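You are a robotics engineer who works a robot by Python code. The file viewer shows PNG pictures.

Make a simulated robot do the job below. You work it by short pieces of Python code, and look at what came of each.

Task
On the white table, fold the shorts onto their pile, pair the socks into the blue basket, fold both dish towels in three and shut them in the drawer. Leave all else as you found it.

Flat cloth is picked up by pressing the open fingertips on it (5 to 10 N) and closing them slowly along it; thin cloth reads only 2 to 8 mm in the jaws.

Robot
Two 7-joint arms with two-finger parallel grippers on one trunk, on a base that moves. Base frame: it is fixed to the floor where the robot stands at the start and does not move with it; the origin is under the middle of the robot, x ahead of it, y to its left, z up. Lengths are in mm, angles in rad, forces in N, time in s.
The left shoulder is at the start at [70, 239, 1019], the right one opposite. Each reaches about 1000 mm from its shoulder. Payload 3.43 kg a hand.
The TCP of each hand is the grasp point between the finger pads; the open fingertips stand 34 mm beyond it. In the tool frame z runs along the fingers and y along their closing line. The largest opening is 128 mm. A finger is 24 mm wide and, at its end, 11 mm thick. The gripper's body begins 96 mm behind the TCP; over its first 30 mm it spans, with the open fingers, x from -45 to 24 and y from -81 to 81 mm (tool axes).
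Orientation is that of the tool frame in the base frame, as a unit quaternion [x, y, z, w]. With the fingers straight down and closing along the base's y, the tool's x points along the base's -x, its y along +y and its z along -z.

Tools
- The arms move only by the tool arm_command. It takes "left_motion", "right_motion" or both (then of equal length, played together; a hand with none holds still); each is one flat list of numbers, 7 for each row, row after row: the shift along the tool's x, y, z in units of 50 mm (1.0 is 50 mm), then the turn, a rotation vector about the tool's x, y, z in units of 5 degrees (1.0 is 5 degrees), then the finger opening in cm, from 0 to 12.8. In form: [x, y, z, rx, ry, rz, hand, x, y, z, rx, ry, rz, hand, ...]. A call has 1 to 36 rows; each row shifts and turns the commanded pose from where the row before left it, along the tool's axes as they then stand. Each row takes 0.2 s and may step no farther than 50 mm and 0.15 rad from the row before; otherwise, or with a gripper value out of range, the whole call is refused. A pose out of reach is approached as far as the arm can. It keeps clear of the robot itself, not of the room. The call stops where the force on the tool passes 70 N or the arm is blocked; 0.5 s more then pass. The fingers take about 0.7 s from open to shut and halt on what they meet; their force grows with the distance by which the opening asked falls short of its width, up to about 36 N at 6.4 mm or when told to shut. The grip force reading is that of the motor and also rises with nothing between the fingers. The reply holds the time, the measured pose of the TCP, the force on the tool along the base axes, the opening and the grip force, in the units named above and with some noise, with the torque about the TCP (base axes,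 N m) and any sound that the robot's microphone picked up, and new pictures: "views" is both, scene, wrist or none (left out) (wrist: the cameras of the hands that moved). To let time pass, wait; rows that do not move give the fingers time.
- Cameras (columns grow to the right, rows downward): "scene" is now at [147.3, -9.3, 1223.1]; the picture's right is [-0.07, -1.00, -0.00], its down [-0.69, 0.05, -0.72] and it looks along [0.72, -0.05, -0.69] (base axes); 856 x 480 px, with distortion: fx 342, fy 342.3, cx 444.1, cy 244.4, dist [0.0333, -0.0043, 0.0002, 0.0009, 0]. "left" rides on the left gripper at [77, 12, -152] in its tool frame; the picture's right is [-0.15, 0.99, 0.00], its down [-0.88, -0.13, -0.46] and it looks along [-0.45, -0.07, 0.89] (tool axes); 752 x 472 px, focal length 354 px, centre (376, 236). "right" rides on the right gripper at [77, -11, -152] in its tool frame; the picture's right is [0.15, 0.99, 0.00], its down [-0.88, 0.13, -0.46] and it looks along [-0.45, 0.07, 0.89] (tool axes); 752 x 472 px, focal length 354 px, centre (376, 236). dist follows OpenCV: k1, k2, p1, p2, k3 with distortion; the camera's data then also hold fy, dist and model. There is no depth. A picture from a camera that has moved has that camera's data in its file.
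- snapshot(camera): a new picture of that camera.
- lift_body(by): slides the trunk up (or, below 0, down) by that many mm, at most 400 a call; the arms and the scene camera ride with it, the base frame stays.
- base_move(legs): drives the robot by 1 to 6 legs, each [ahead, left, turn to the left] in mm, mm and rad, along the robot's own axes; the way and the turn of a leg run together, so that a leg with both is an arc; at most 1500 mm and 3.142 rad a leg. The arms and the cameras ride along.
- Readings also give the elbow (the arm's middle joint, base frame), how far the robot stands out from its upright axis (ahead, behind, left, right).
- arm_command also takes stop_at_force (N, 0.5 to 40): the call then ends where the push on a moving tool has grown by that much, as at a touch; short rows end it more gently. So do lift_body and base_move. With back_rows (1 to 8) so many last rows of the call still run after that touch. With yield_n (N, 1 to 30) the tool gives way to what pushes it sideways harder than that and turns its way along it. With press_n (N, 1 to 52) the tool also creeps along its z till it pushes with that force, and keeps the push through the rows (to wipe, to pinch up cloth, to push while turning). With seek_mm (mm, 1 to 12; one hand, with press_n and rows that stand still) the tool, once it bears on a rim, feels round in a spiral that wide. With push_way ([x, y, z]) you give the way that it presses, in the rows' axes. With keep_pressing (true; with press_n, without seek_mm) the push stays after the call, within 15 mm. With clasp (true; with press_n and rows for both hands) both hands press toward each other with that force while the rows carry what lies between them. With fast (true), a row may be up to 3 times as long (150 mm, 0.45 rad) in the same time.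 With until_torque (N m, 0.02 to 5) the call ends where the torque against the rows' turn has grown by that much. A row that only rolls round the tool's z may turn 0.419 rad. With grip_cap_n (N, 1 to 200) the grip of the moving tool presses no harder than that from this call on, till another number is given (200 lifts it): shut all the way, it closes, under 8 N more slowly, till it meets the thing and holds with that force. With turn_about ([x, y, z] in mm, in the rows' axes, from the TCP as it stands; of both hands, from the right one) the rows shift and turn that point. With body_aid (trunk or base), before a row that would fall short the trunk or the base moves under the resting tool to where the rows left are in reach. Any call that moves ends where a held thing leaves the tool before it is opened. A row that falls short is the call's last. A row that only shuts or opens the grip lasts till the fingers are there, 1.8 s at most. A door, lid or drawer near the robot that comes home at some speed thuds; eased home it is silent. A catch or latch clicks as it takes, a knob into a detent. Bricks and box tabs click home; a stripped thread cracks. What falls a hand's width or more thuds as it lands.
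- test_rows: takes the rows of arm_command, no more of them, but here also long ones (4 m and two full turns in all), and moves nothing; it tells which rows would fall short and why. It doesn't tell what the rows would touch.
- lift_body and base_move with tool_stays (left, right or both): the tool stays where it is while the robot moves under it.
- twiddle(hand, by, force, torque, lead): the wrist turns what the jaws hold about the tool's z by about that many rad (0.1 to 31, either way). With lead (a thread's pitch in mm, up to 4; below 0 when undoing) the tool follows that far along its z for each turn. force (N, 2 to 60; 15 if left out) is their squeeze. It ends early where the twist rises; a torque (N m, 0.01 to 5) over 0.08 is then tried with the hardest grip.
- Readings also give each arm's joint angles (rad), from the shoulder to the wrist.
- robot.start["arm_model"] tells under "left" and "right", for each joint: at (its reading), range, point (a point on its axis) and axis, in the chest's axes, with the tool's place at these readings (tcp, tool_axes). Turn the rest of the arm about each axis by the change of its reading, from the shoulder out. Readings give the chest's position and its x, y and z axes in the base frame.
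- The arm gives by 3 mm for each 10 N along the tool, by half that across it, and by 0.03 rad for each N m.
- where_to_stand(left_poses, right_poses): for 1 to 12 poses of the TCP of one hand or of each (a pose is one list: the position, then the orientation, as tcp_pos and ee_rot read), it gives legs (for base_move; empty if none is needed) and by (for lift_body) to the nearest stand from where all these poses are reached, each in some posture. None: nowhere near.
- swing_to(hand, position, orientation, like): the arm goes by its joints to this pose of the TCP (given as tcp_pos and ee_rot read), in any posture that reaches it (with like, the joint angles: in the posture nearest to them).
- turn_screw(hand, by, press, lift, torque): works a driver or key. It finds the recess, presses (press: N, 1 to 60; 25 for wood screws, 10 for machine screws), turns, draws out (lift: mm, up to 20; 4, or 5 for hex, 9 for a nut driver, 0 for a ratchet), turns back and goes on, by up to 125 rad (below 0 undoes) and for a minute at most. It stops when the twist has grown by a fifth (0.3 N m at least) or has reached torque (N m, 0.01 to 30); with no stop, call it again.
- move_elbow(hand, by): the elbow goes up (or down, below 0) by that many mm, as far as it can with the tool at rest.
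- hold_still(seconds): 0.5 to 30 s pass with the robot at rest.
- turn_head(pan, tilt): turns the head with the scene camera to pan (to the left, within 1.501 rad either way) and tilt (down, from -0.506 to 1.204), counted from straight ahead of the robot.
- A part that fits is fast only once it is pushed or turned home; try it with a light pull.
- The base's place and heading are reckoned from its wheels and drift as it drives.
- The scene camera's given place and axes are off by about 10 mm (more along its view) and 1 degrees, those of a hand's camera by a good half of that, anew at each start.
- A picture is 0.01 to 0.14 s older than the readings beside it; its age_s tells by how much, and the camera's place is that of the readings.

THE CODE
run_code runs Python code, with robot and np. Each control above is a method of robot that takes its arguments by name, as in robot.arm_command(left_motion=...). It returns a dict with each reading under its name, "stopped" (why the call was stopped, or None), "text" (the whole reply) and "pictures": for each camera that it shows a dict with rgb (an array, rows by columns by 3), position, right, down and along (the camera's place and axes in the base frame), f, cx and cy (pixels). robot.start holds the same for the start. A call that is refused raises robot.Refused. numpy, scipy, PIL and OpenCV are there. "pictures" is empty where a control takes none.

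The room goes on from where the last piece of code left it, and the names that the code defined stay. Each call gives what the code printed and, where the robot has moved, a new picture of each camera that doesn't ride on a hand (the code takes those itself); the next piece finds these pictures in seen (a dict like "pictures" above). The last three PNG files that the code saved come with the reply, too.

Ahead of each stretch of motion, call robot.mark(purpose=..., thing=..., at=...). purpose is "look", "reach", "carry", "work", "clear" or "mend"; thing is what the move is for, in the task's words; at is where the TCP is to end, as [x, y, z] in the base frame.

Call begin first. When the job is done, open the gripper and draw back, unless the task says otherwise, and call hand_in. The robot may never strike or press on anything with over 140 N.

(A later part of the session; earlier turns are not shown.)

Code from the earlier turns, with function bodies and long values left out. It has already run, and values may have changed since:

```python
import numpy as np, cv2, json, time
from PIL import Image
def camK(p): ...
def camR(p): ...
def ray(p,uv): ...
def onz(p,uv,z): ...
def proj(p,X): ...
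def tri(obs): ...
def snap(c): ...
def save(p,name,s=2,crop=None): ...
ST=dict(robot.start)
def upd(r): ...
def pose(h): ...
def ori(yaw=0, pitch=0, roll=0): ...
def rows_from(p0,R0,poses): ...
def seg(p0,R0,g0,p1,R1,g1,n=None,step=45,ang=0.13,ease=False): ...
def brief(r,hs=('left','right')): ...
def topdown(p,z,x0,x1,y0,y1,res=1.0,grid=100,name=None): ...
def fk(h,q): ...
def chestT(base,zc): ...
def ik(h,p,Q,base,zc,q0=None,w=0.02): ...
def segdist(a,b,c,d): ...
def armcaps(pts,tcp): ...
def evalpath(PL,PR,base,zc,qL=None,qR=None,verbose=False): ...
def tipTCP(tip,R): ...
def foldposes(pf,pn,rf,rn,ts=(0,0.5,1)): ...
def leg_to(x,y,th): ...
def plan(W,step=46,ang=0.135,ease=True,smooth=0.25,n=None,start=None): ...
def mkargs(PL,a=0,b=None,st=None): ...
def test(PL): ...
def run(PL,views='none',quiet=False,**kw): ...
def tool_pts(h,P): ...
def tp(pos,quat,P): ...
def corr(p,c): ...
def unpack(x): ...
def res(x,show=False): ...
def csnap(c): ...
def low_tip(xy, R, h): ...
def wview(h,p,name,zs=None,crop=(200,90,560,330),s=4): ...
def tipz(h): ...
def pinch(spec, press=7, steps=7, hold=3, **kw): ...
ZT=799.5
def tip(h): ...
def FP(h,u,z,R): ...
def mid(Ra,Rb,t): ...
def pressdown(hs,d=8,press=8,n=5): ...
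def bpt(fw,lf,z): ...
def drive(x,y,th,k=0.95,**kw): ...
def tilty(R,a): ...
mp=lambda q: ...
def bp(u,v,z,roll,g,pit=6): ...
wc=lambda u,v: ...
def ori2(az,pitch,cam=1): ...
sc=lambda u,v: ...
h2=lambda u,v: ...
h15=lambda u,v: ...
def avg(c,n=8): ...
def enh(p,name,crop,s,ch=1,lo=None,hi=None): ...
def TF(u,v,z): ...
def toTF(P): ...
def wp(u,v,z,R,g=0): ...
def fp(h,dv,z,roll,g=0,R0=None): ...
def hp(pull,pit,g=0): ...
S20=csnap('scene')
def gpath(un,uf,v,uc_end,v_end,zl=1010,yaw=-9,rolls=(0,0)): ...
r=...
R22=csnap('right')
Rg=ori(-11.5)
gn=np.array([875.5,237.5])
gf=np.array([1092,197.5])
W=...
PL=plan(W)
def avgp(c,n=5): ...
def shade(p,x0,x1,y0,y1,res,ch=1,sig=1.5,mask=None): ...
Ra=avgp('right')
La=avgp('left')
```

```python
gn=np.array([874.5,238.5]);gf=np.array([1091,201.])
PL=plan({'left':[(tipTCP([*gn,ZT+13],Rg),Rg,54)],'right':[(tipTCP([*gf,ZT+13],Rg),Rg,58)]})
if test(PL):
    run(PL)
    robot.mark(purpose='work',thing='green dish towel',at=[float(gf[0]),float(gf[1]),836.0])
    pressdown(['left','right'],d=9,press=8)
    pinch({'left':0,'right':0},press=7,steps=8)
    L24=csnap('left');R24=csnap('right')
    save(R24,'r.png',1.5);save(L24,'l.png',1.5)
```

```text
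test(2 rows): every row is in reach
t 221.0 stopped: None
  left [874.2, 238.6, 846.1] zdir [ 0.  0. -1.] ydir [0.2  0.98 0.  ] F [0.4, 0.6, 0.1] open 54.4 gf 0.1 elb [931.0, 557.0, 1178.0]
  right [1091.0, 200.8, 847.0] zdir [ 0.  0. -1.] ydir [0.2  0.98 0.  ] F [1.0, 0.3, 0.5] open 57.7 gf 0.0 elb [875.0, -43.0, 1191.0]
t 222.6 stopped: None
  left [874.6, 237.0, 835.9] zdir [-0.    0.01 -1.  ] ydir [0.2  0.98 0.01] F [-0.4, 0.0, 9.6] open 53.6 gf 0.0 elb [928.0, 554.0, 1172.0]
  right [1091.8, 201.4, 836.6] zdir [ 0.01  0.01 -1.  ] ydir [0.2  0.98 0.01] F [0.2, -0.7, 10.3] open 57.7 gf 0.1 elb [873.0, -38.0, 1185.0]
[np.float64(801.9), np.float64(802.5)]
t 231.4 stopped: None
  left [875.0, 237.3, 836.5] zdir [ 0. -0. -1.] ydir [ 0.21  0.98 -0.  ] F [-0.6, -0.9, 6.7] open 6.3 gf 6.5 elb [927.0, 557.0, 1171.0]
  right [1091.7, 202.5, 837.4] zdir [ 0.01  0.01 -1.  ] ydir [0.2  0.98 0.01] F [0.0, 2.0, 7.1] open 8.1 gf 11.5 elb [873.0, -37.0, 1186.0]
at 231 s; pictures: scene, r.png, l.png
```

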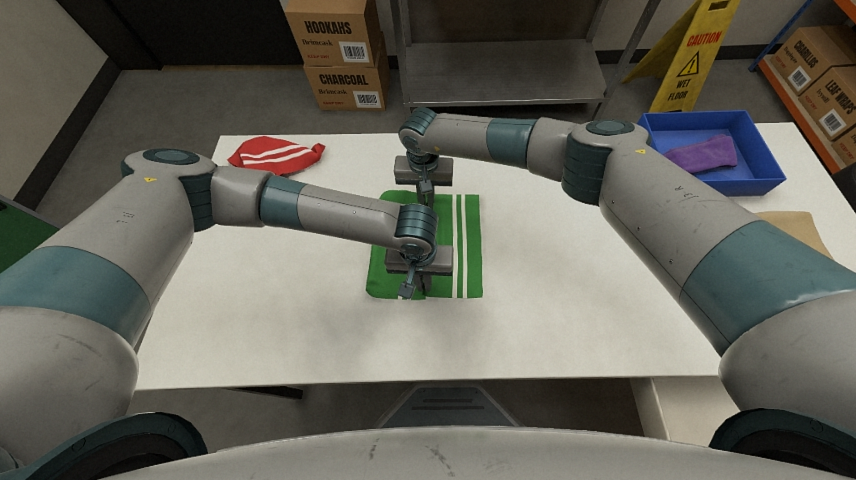

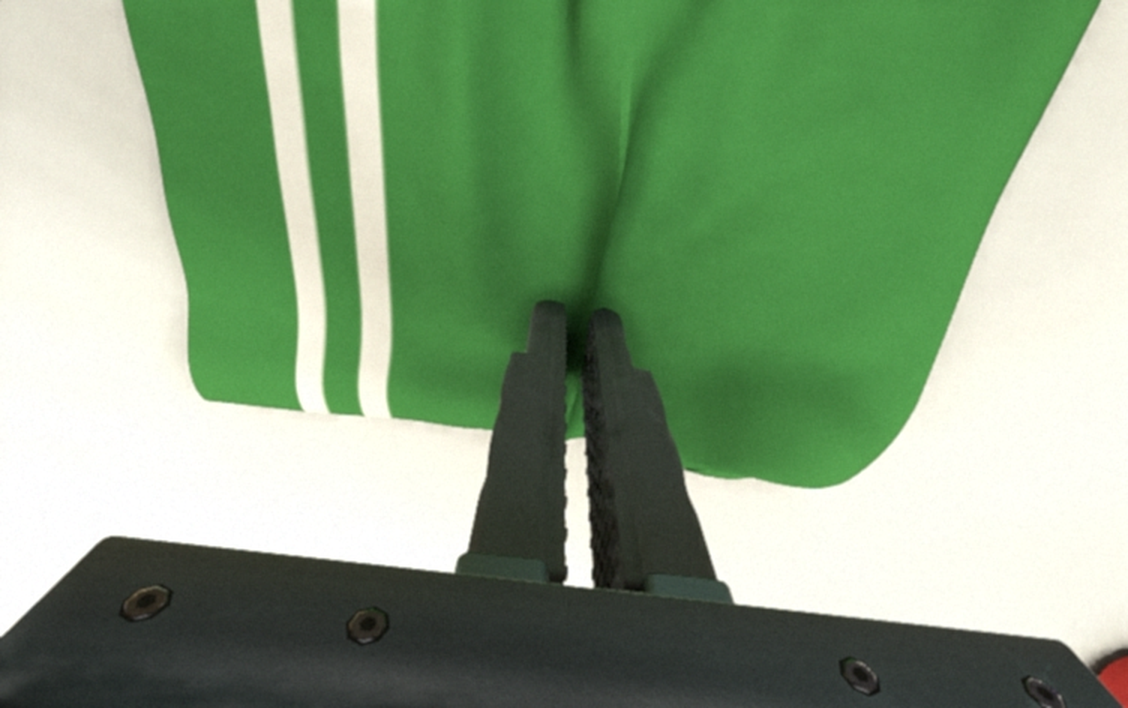

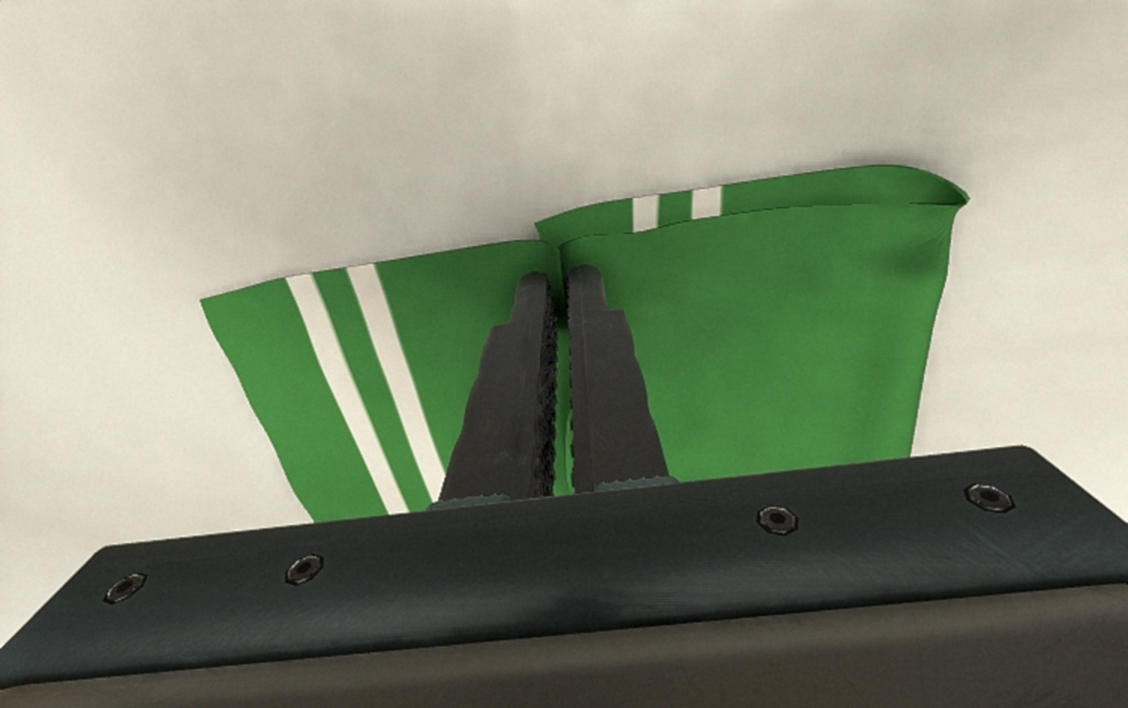

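```python
r=robot.snapshot('left');print(r['text'])
La=avgp('left');Ra=avgp('right')
def gam(p,g=0.6): 
    im=np.clip(p['rgb']/255.,0,1)**g;return (im*255).astype(np.uint8)
save(gam(La),'l.png',7,(290,110,470,260));save(gam(Ra),'r.png',6,(290,150,490,330))
print(np.round(onz(La,np.array([[537,222],[560,245],[633,197],[201,299],[968,202]])/1.5,ZT+4),1))
```

```text
Traceback (most recent call last):
  File "code92", line 1, in <module>
    r=robot.snapshot('left');print(r['text'])
TypeError: Robot.__getattr__.<locals>.call() takes 0 positional arguments but 1 was given
at 231 s; pictures: none, as the robot has not moved
```

```python
r=robot.snapshot(camera='left');print(r['text'])
La=avgp('left');Ra=avgp('right')
def gam(p,g=0.6): 
    im=np.clip(p['rgb']/255.,0,1)**g;return (im*255).astype(np.uint8)
save(gam(La),'l.png',7,(290,110,470,260));save(gam(Ra),'r.png',6,(290,150,490,330))
print(np.round(onz(La,np.array([[537,222],[560,245],[633,197],[201,299],[968,202]])/1.5,ZT+4),1))
```

```text
taken
[[844.7 238.5 803.5]
 [854.9 243.1 803.5]
 [847.9 271.7 803.5]
 [828.8 112.4 803.5]
 [888.  376.8 803.5]]
at 231 s; pictures: l.png, r.png
```

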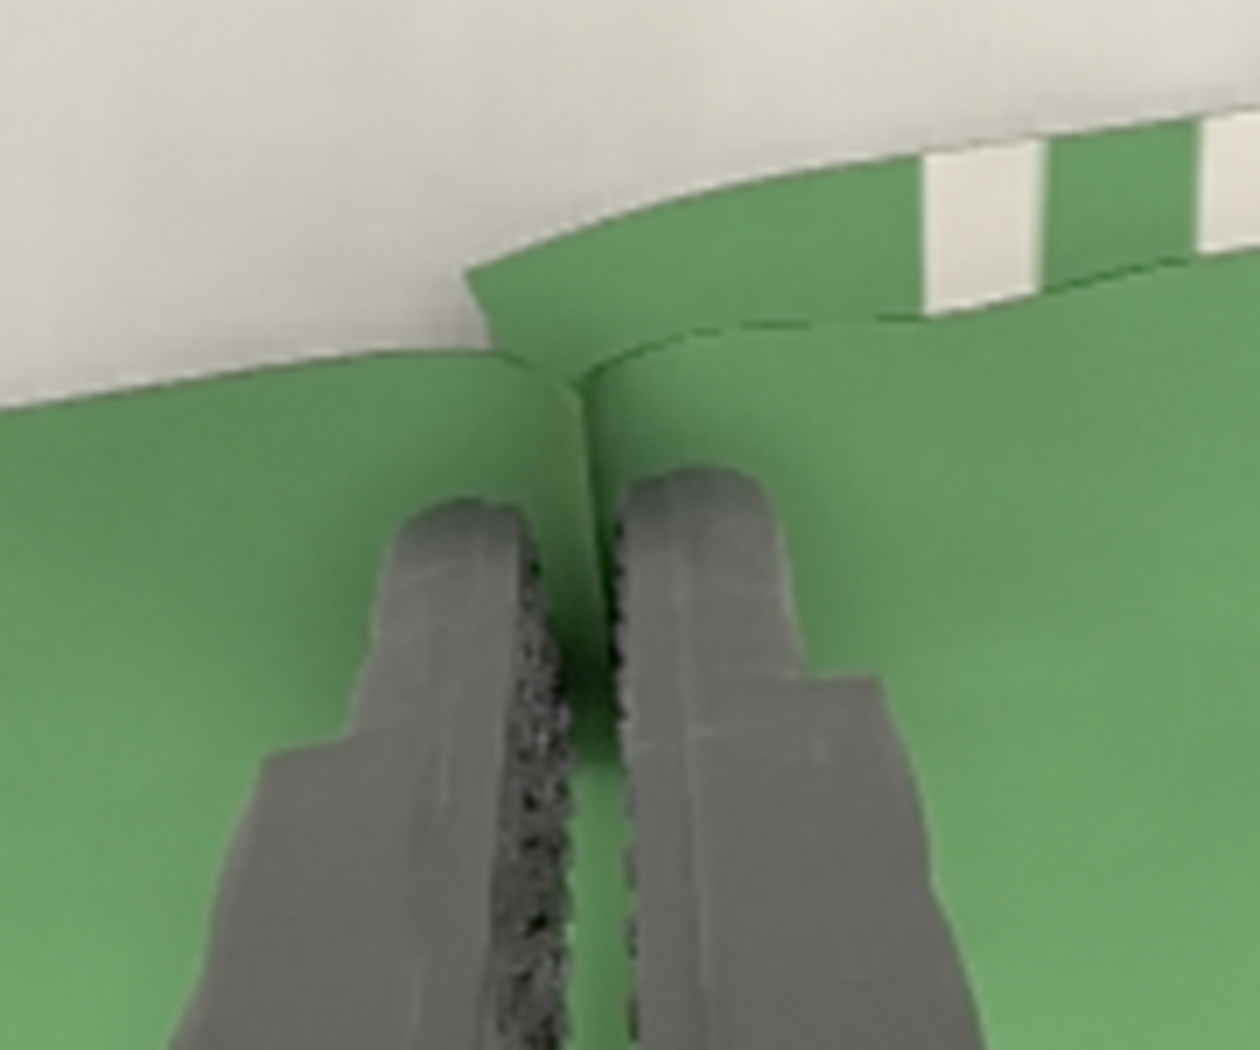

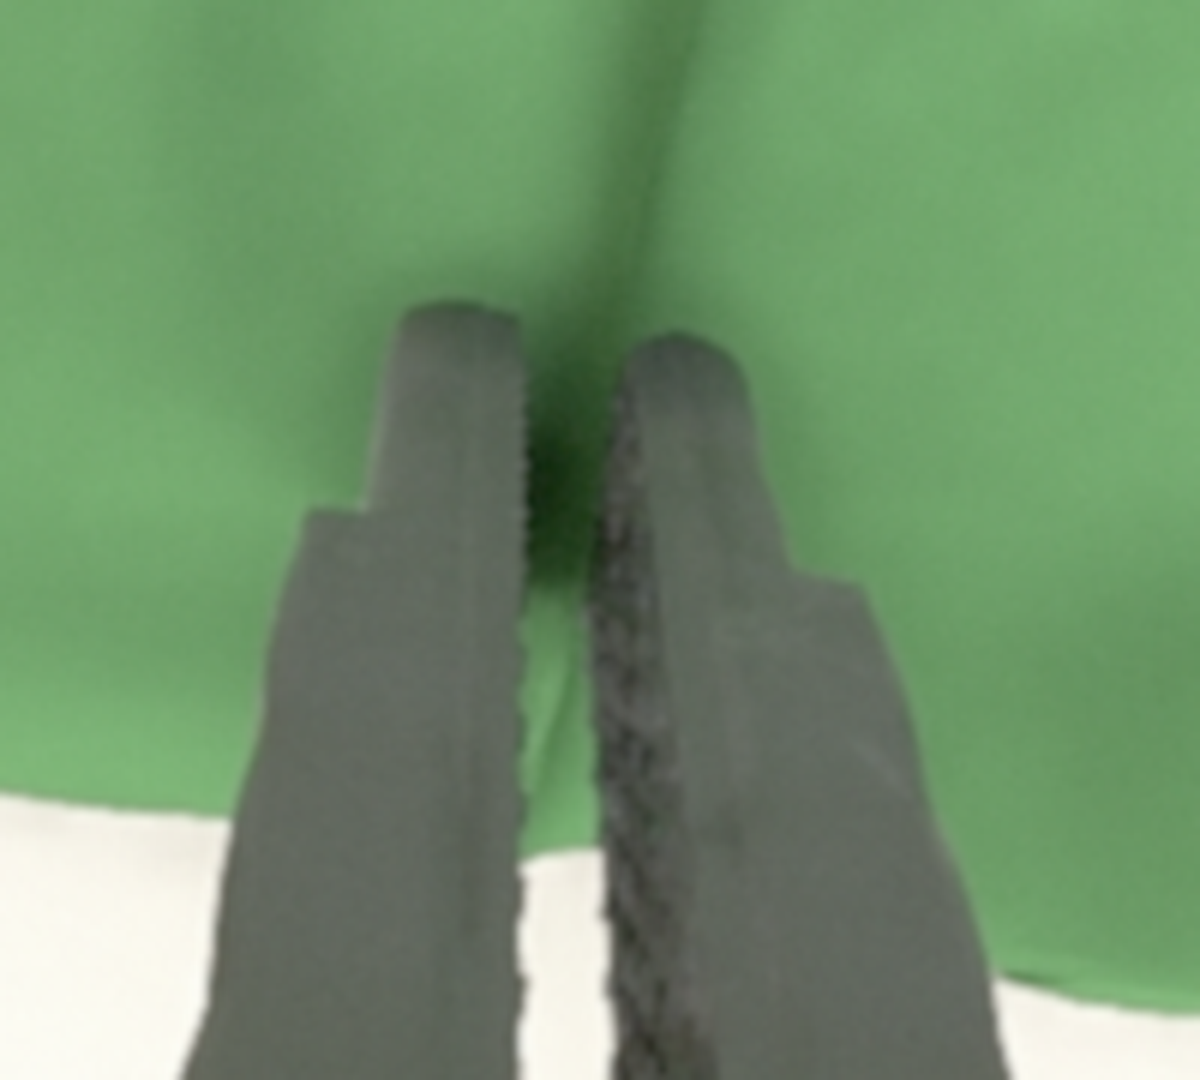

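```python
pl,Rl=pose('left');pr,Rr=pose('right')
d=(pr-pl);d[2]=0;d/=np.linalg.norm(d)
robot.mark(purpose='work',thing='green dish towel',at=[float(pr[0]),float(pr[1]),1030.0])
PL=plan({'left':[(pl+[0,0,95]-d*1,Rg,0)],'right':[(pr+[0,0,95]+d*1,Rg,0)]},step=22)
if test(PL):
    run(PL)
    L25=csnap('left');R25=csnap('right')
    save(R25,'r.png',1.5);save(L25,'l.png',1.5)
```

```text
test(6 rows): every row is in reach
t 233.1 stopped: None
  left [873.6, 238.4, 928.0] zdir [ 0.    0.01 -1.  ] ydir [0.2  0.98 0.01] F [0.4, 1.5, -0.9] open 2.2 gf 35.8 elb [949.0, 561.0, 1220.0]
  right [1092.7, 201.4, 929.2] zdir [-0. -0. -1.] ydir [ 0.2   0.98 -0.  ] F [0.6, 0.0, -0.1] open 2.2 gf 36.5 elb [890.0, -63.0, 1236.0]
at 233 s; pictures: scene, r.png, l.png
```

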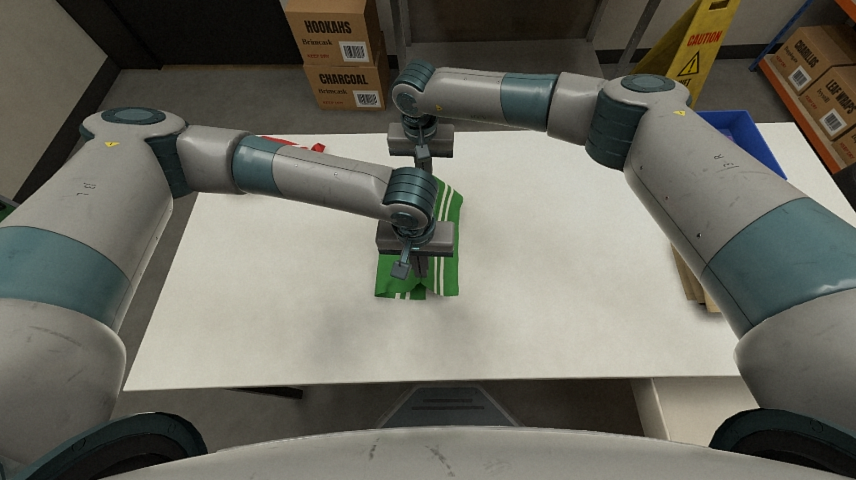

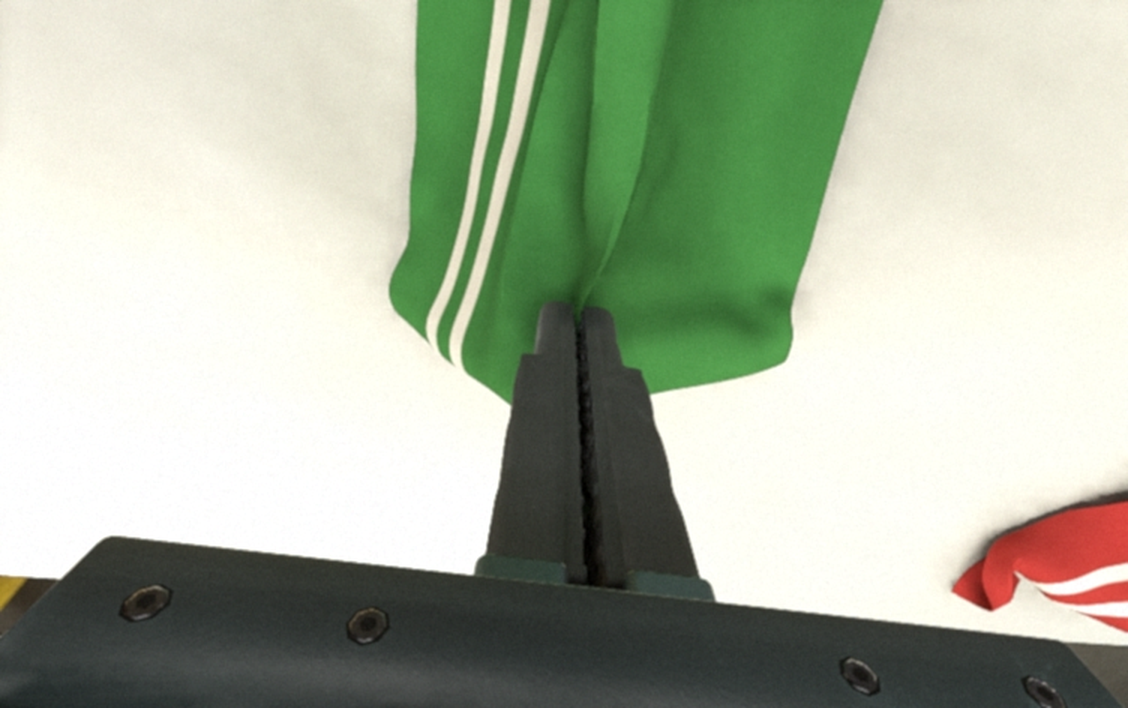

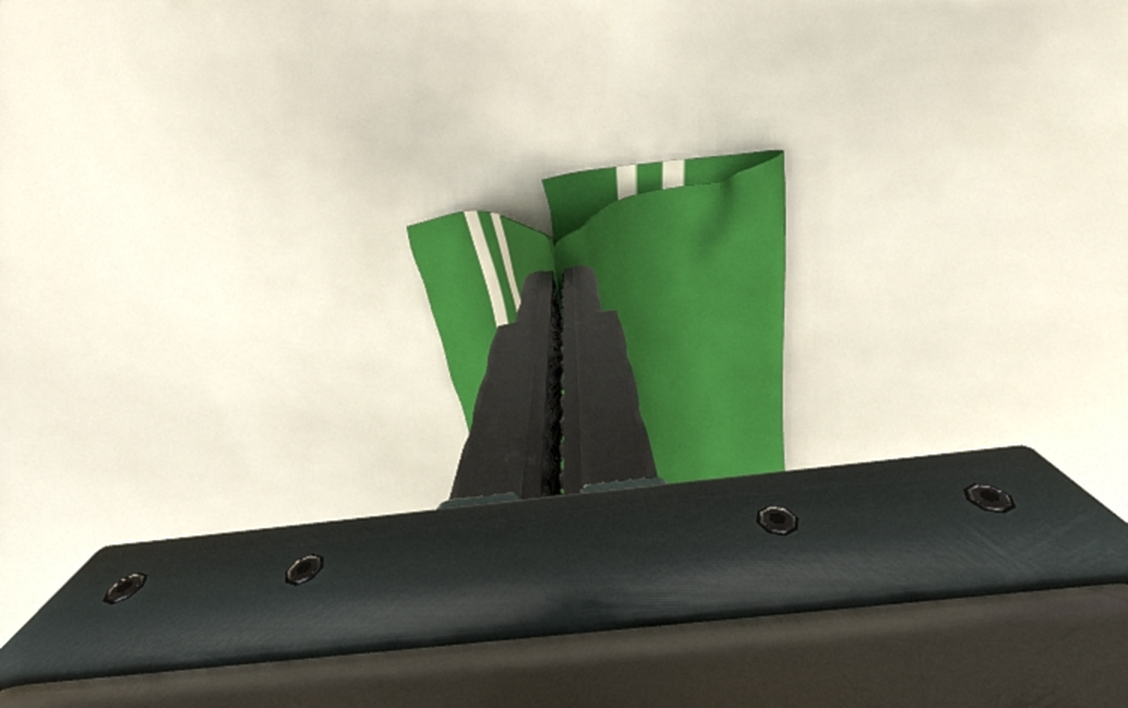

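```python
pl,Rl=pose('left');pr,Rr=pose('right')
c0=(pl+pr)/2;half=np.linalg.norm((pr-pl)[:2])/2;a0=np.degrees(np.arctan2(*(pr-pl)[[1,0]]));print(c0,half,a0)
bt=np.degrees(ST['robot x, y, heading'][2])
def pair(c,a,yaw,z,g=0,half=half,pit=0):
    d=np.array([np.cos(np.radians(a)),np.sin(np.radians(a)),0])*half
    R=ori(yaw);c=np.array([c[0],c[1],z])
    return (tipTCP(c-d,R),R,g),(tipTCP(c+d,R),R,g)
c1=bpt(480,-90,0)
Ws=[pair(c0+[8,40,0],a0,-11.5,1000),pair(c0+[8,45,0],a0-4,-15.5,1095)]
for t in np.linspace(0,1,6)[1:]:
    a=a0-4+(bt-90-(a0-4))*t
    Ws.append(pair((c0+[8,45,0])*(1-t)+c1*t,a,a-a0-11.5,1095+40*min(1,t*3)))
W={'left':[w[0] for w in Ws],'right':[w[1] for w in Ws]}
PL=plan(W,step=34,ang=0.11)
print(evalpath([(a,b) for a,b,c in PL['left']],[(a,b) for a,b,c in PL['right']],ST['robot x, y, heading'],1371,verbose=True))
test(PL)
print([round(np.linalg.norm(a[0]-b[0]),1) for a,b in zip(PL['left'],PL['right'])])
```

```text
[983.15 219.9  928.6 ] 111.10109135377566 -9.585256142335188
0 0 196 [ 1.22  0.43 -1.75  2.12  1.13 -1.48  1.68] [ 947.  570. 1228.] [ 1.26  0.07 -1.6   1.19 -1.83  1.42 -1.94] [ 890.  -54. 1243.]
0 0 198 [ 1.26  0.47 -1.71  2.17  1.19 -1.51  1.68] [ 950.  584. 1246.] [ 1.29  0.05 -1.56  1.2  -1.82  1.47 -1.92] [ 895.  -48. 1256.]
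0 0 199 [ 1.3   0.5  -1.66  2.22  1.25 -1.54  1.68] [ 951.  598. 1264.] [ 1.32  0.03 -1.53  1.21 -1.81  1.52 -1.91] [ 899.  -40. 1270.]
0 0 201 [ 1.34  0.53 -1.61  2.26  1.32 -1.58  1.67] [ 952.  608. 1282.] [ 1.36  0.02 -1.49  1.22 -1.79  1.57 -1.9 ] [ 903.  -36. 1284.]
0 0 204 [ 1.39  0.54 -1.57  2.28  1.4  -1.6   1.65] [ 955.  614. 1304.] [ 1.4   0.02 -1.47  1.24 -1.77  1.61 -1.86] [ 906.  -37. 1302.]
0 0 206 [ 1.43  0.55 -1.51  2.3   1.47 -1.64  1.63] [ 956.  617. 1320.] [ 1.43  0.03 -1.43  1.26 -1.75  1.66 -1.83] [ 908.  -39. 1317.]
0 0 211 [ 1.45  0.56 -1.47  2.31  1.53 -1.67  1.59] [ 957.  618. 1331.] [ 1.46  0.06 -1.41  1.3  -1.72  1.68 -1.76] [ 908.  -52. 1330.]
0 0 216 [ 1.48  0.55 -1.45  2.31  1.56 -1.68  1.49] [ 958.  616. 1340.] [ 1.47  0.11 -1.4   1.37 -1.7   1.71 -1.64] [ 905.  -74. 1335.]
0 0 220 [ 1.49  0.54 -1.44  2.31  1.58 -1.69  1.39] [ 960.  613. 1345.] [ 1.47  0.17 -1.38  1.45 -1.69  1.73 -1.51] [ 900. -100. 1336.]
0 0 220 [ 1.5   0.54 -1.43  2.3   1.6  -1.69  1.29] [ 961.  610. 1350.] [ 1.47  0.23 -1.37  1.52 -1.67  1.74 -1.39] [ 893. -125. 1337.]
0 0 220 [ 1.51  0.53 -1.42  2.29  1.62 -1.7   1.18] [ 962.  606. 1353.] [ 1.47  0.29 -1.36  1.6  -1.66  1.76 -1.27] [ 885. -149. 1338.]
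0 0 220 [ 1.51  0.52 -1.41  2.28  1.62 -1.71  1.07] [ 964.  602. 1356.] [ 1.47  0.35 -1.34  1.67 -1.65  1.77 -1.15] [ 875. -172. 1338.]
0 0 220 [ 1.52  0.51 -1.41  2.26  1.63 -1.71  0.95] [ 965.  597. 1357.] [ 1.46  0.4  -1.33  1.74 -1.63  1.78 -1.03] [ 865. -194. 1338.]
0 0 220 [ 1.52  0.49 -1.41  2.24  1.62 -1.71  0.84] [ 967.  592. 1356.] [ 1.46  0.46 -1.33  1.8  -1.62  1.78 -0.91] [ 853. -215. 1336.]
0 0 220 [ 1.52  0.48 -1.41  2.21  1.62 -1.71  0.72] [ 969.  585. 1357.] [ 1.45  0.51 -1.32  1.87 -1.61  1.78 -0.79] [ 840. -235. 1335.]
0 0 220 [ 1.52  0.46 -1.41  2.18  1.62 -1.71  0.6 ] [ 971.  578. 1357.] [ 1.44  0.57 -1.31  1.93 -1.6   1.79 -0.67] [ 827. -253. 1334.]
0 0 220 [ 1.52  0.44 -1.41  2.15  1.61 -1.71  0.48] [ 973.  569. 1357.] [ 1.44  0.62 -1.3   1.99 -1.59  1.79 -0.55] [ 813. -271. 1333.]
0 0 220 [ 1.52  0.41 -1.42  2.12  1.6  -1.71  0.36] [ 975.  559. 1357.] [ 1.43  0.67 -1.29  2.05 -1.58  1.79 -0.43] [ 799. -287. 1332.]
0 0 220 [ 1.52  0.39 -1.42  2.08  1.6  -1.71  0.24] [ 977.  547. 1357.] [ 1.42  0.72 -1.28  2.11 -1.57  1.79 -0.31] [ 784. -302. 1332.]
0 0 221 [ 1.52  0.36 -1.42  2.04  1.59 -1.71  0.12] [ 979.  535. 1357.] [ 1.42  0.76 -1.28  2.17 -1.55  1.79 -0.2 ] [ 770. -316. 1332.]
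0 0 222 [ 1.52  0.35 -1.42  2.02  1.59 -1.71  0.07] [ 979.  530. 1357.] [ 1.41  0.79 -1.27  2.19 -1.55  1.79 -0.15] [ 762. -322. 1332.]
(np.float64(0.0), 196)
test(21 rows): every row is in reach
[np.float64(222.2), np.float64(222.2), np.float64(222.2), np.float64(222.1), np.float64(222.1), np.float64(221.9), np.float64(220.8), np.float64(219.8), np.float64(220.1), np.float64(220.1), np.float64(219.8), np.float64(220.1), np.float64(220.0), np.float64(219.9), np.float64(220.1), np.float64(219.9), np.float64(220.0), np.float64(220.1), np.float64(219.8), np.float64(220.9), np.float64(222.2)]
at 233 s; pictures: scene
```

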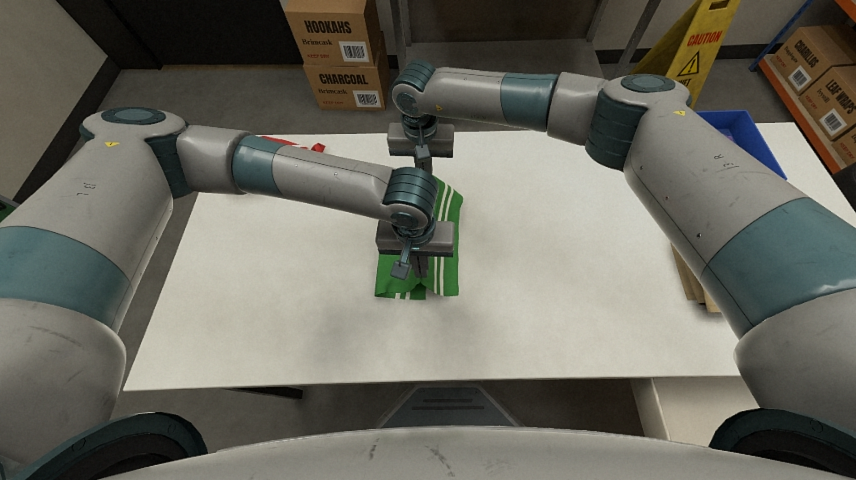

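```python
g=TF(20,-920,1165)
robot.mark(purpose='carry',thing='green dish towel',at=[float(x) for x in g])
r=run(PL)
S26=csnap('scene');L26=csnap('left');R26=csnap('right')
save(S26,'s.png',3,(300,120,660,360));save(L26,'l.png',1.4);save(R26,'r.png',1.4)
```

```text
t 239.2 stopped: None
  left [931.5, 198.8, 1169.6] zdir [-0.  0. -1.] ydir [ 0.98 -0.18 -0.  ] F [-0.3, -0.4, -0.5] open 2.2 gf 35.7 elb [982.0, 532.0, 1379.0]
  right [898.0, -20.3, 1168.9] zdir [ 0. -0. -1.] ydir [ 0.98 -0.18  0.  ] F [1.1, 0.7, -0.5] open 2.2 gf 36.4 elb [768.0, -327.0, 1352.0]
at 240 s; pictures: scene, s.png, l.png, r.png
```

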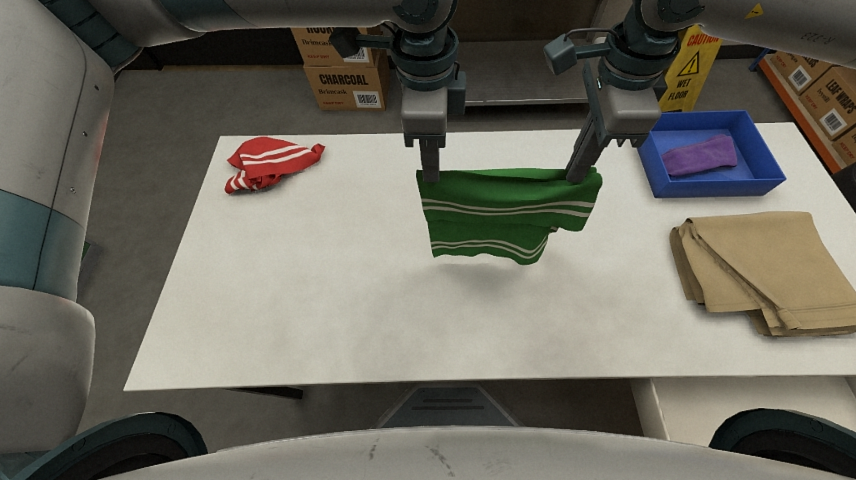

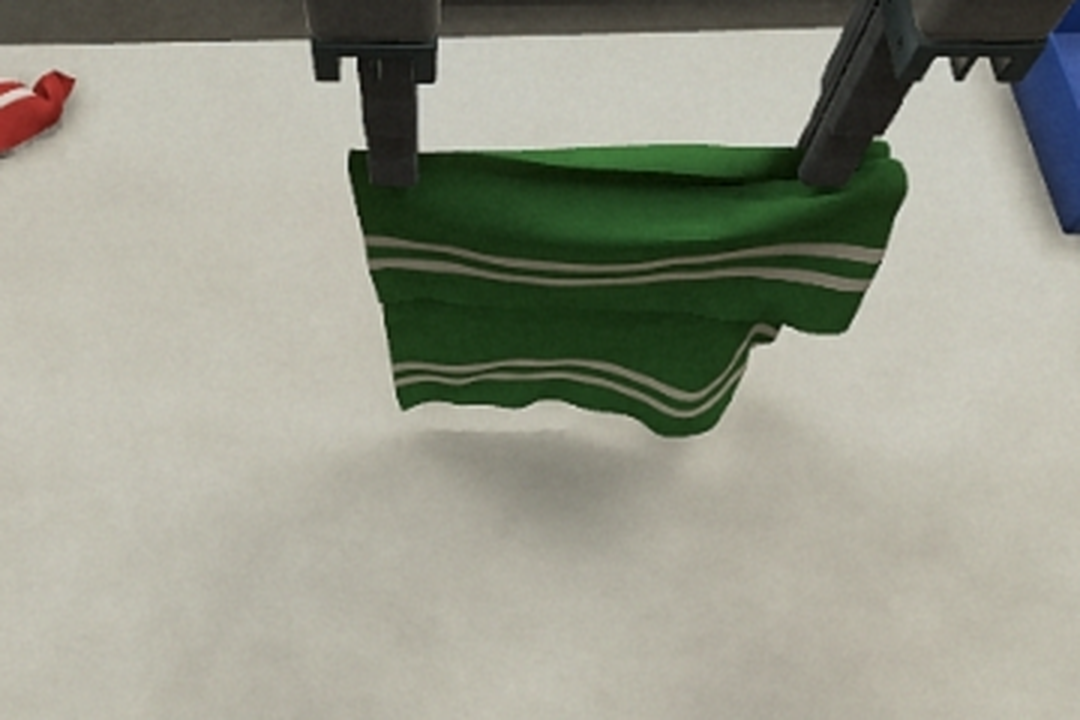

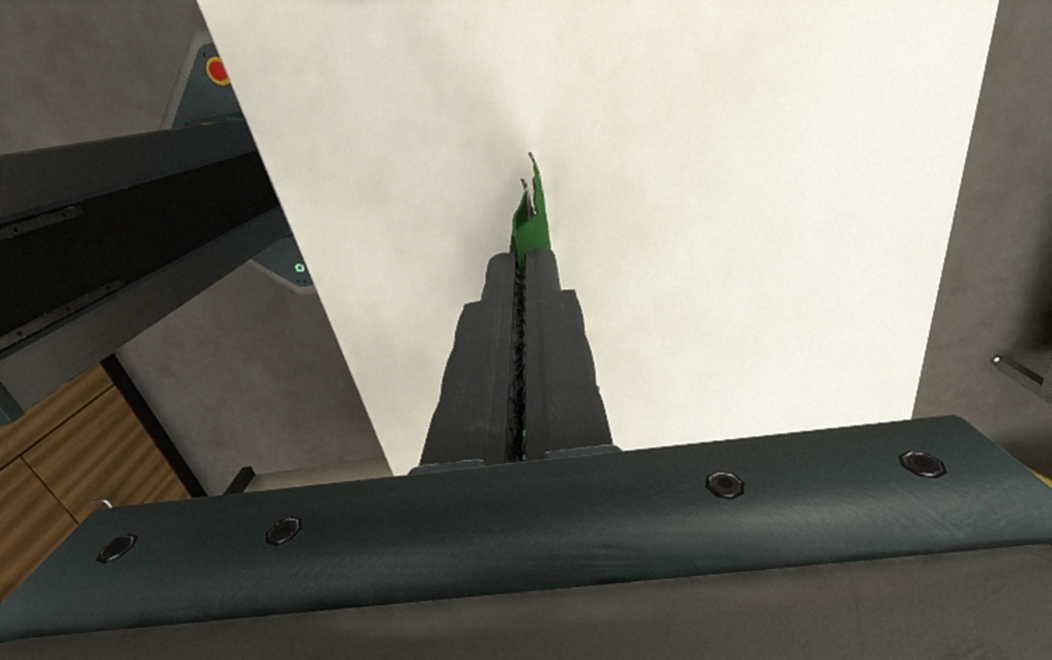

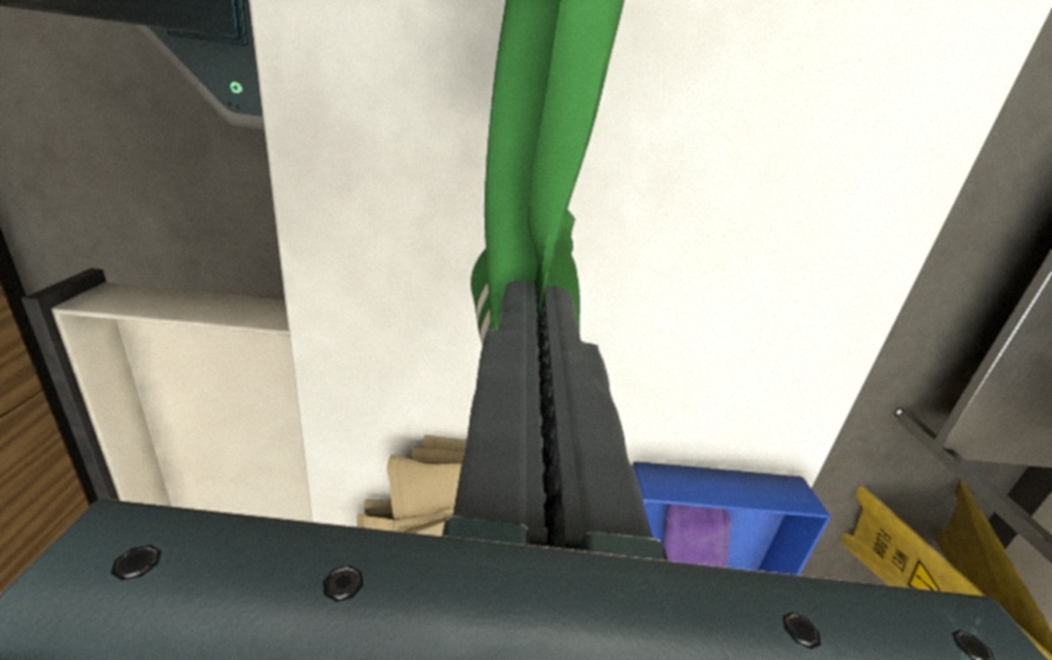

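```python
def toB(P):
    bx,by,bt=ST['robot x, y, heading'];c,s=np.cos(bt),np.sin(bt);P=np.atleast_2d(P);d=P[:,:2]-[bx,by]
    return np.c_[c*d[:,0]+s*d[:,1],-s*d[:,0]+c*d[:,1],P[:,2]].round(1)
q=np.array([(402,409),(440,403),(515,408),(550,401),(630,416),(670,436),(715,428),(750,350),(775,340)])/3+[300,120]
print(toB(onz(S26,q,830)))
q2=np.array([(381,303),(440,300),(520,312),(600,308),(700,315),(780,323),(848,333)])/3+[300,120]
print(toB(onz(S26,q2,985)))
print(toB(np.array([tip('left'),tip('right')])))
print(tri([(S26,np.array((402,409))/3+[300,120]),(L26,np.array((532,153))/1.4)]))
print(tri([(S26,np.array((381,303))/3+[300,120]),(L26,np.array((523,179))/1.4)]))
print([toTF(onz(S26,np.array(q),ZT)).round() for q in [(124,390),(630,376),(850,375)]],toTF(onz(S26,np.array([652,378]),760)),toTF(ST['robot x, y, heading'][:2]))
```

```text
[[ 486.3   26.3  830. ]
 [ 491.2   -3.8  830. ]
 [ 486.1  -62.8  830. ]
 [ 492.   -90.8  830. ]
 [ 478.2 -152.6  830. ]
 [ 460.7 -181.7  830. ]
 [ 467.2 -217.4  830. ]
 [ 536.  -255.   830. ]
 [ 545.  -276.5  830. ]]
[[ 489.    35.4  985. ]
 [ 490.8   -3.3  985. ]
 [ 481.   -55.4  985. ]
 [ 483.4 -107.7  985. ]
 [ 477.2 -171.9  985. ]
 [ 470.5 -222.4  985. ]
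 [ 462.6 -264.3  985. ]]
[[ 480.8   21.7 1135.6]
 [ 479.5 -200.3 1134.9]]
(array([936.4, 202.7, 832.2]), array([0.1, 0.1]))
(array([932.8, 212. , 998.9]), array([0.2, 0.2]))
[array([211., 505.]), array([ 200., -523.]), array([ 195., -958.])] [ 199.5933191  -588.81240116] [ -14.44723439 -140.81025324]
at 240 s; pictures: none, as the robot has not moved
```

```python
def legs_via(pts,th,k=1.0):
    bx,by,bt=ST['robot x, y, heading'];cur=np.array([bx,by]);L=[];n=len(pts);t0=bt
    for i,p in enumerate(pts):
        t1=th if i==0 else t0
        dt=t1-t0;a=t0+dt/2;d=np.array(p[:2])-cur
        L.append([float(k*(np.cos(a)*d[0]+np.sin(a)*d[1])),float(k*(-np.sin(a)*d[0]+np.cos(a)*d[1])),float(dt)])
        cur=np.array(p[:2]);t0=t1
    return L
Lg=legs_via([TF(-340,-390,0),TF(-395,-715,0)],np.radians(-7.4));print(Lg)
r=upd(robot.base_move(legs=Lg));print(r['text'])
S27=csnap('scene');L27=csnap('left');R27=csnap('right')
save(S27,'s.png',1.8);save(L27,'l.png',1.6);save(R27,'r.png',1.6)
```

```text
[[-321.8027881885346, -254.01397323952605, 0.01584563535241959], [-52.7297500919592, -325.37604929564117, 0.0]]
t: 245.2
left_tcp_pos: [467.9, -340.8, 1169.5]
left_ee_rot: [0.77, 0.637, -0.001, -0.003]
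left_wrist_force: [-0.3, 0.3, -1.0]
left_wrist_torque: [-0.19, -0.02, 0.05]
left_opening: 2.2
left_grip_force: 35.6
left_joint angles: [1.58, 0.367, -1.478, 2.049, 1.621, -1.651, 0.084]
left_elbow: [523.0, -6.0, 1379.0]
right_tcp_pos: [431.2, -559.6, 1168.8]
right_ee_rot: [0.771, 0.637, -0.001, 0.002]
right_wrist_force: [1.0, 0.1, 0.1]
right_wrist_torque: [0.12, 0.18, 0.03]
right_opening: 2.2
right_grip_force: 35.8
right_joint angles: [1.487, 0.784, -1.356, 2.22, -1.531, 1.735, -0.108]
right_elbow: [298.0, -864.0, 1352.0]
trunk travel left (down, up): [-853.0, 87.0]
robot x, y, heading: [-9.1, -286.1, -0.155]
stands out: [560.0, 300.0, 420.0, 600.0]
chest position: [-5.2, -291.4, 1372.2]
chest axes: [[0.9873, -0.1586, -0.0041], [0.1586, 0.9873, 0.0018], [0.0037, -0.0025, 1.0]]
head pan, tilt: [0.0, 1.098]
at 247 s; pictures: scene, s.png, l.png, r.png
```

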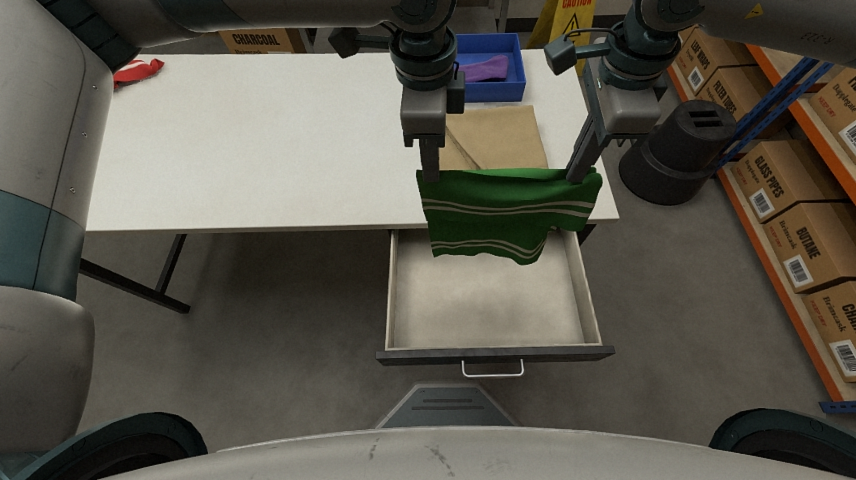

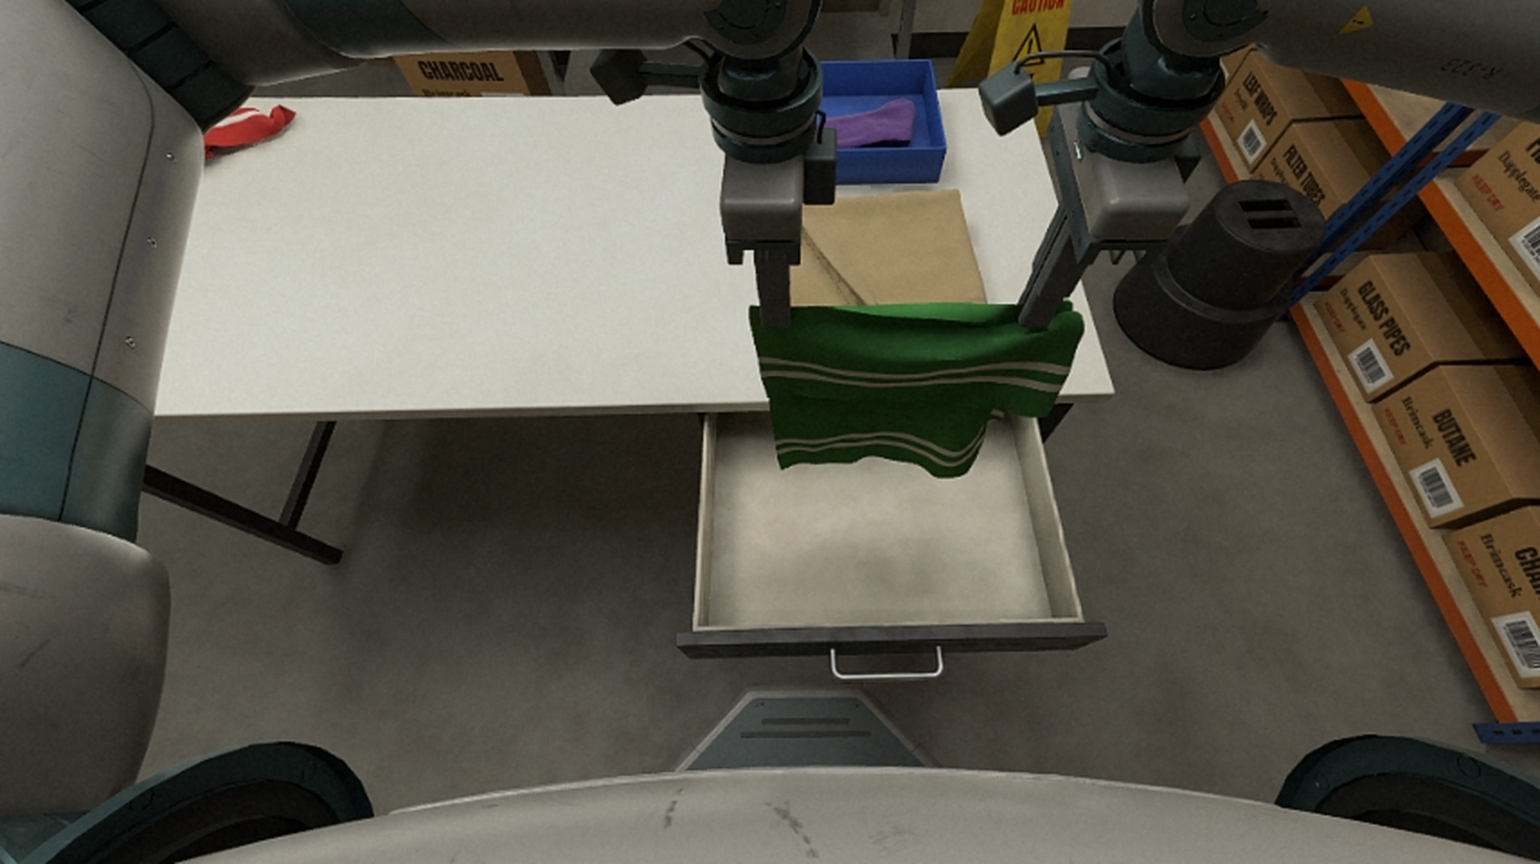

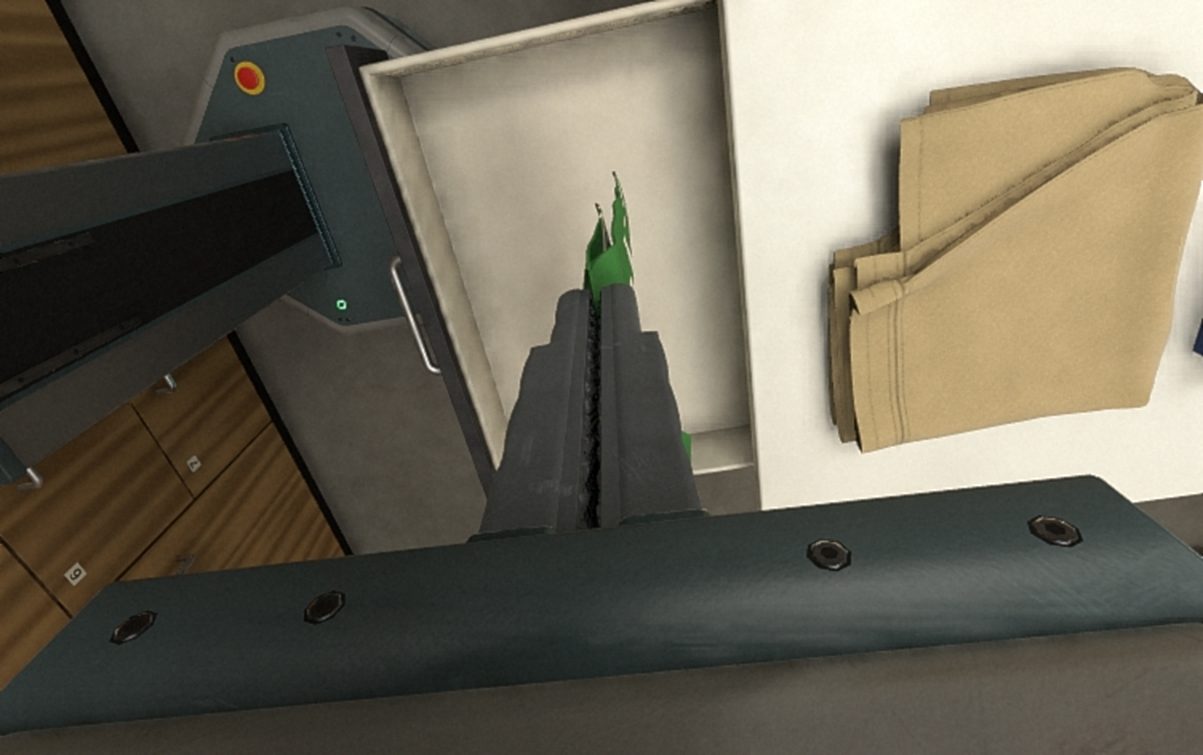

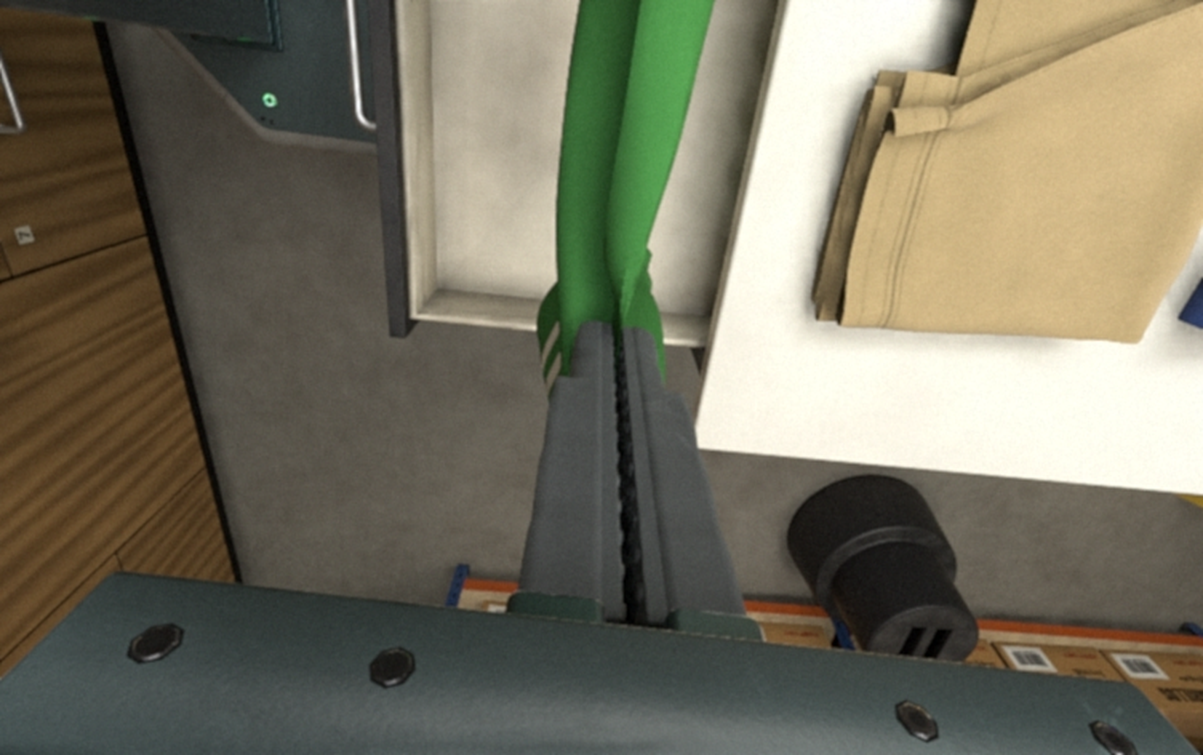

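```python
def crop(p,c,h=30,s=8,g=0.8):
    im=Image.fromarray(gam(p,g)).crop((c[0]-h,c[1]-h,c[0]+h,c[1]+h)).resize((2*h*s,2*h*s),Image.BICUBIC);return np.array(im)
Sa=avgp('scene');La=avgp('left');Ra=avgp('right')
A=np.vstack([np.hstack([crop(Sa,(395,340)),crop(Sa,(590,340)),crop(Ra,(265,190))]),np.hstack([crop(La,(240,50)),crop(La,(305,280)),crop(La,(455,280))])])
Image.fromarray(A).save('a.png')
print(toTF(onz(L27,np.array([(105,100),(235,335),(350,553)])/1.6,0)).round(),toTF(ST['robot x, y, heading'][:2]))
```

```text
[[ -947.  -472.]
 [ -950. -1021.]
 [ -973. -1784.]] [-407.63799102 -726.1914956 ]
at 248 s; pictures: a.png
```

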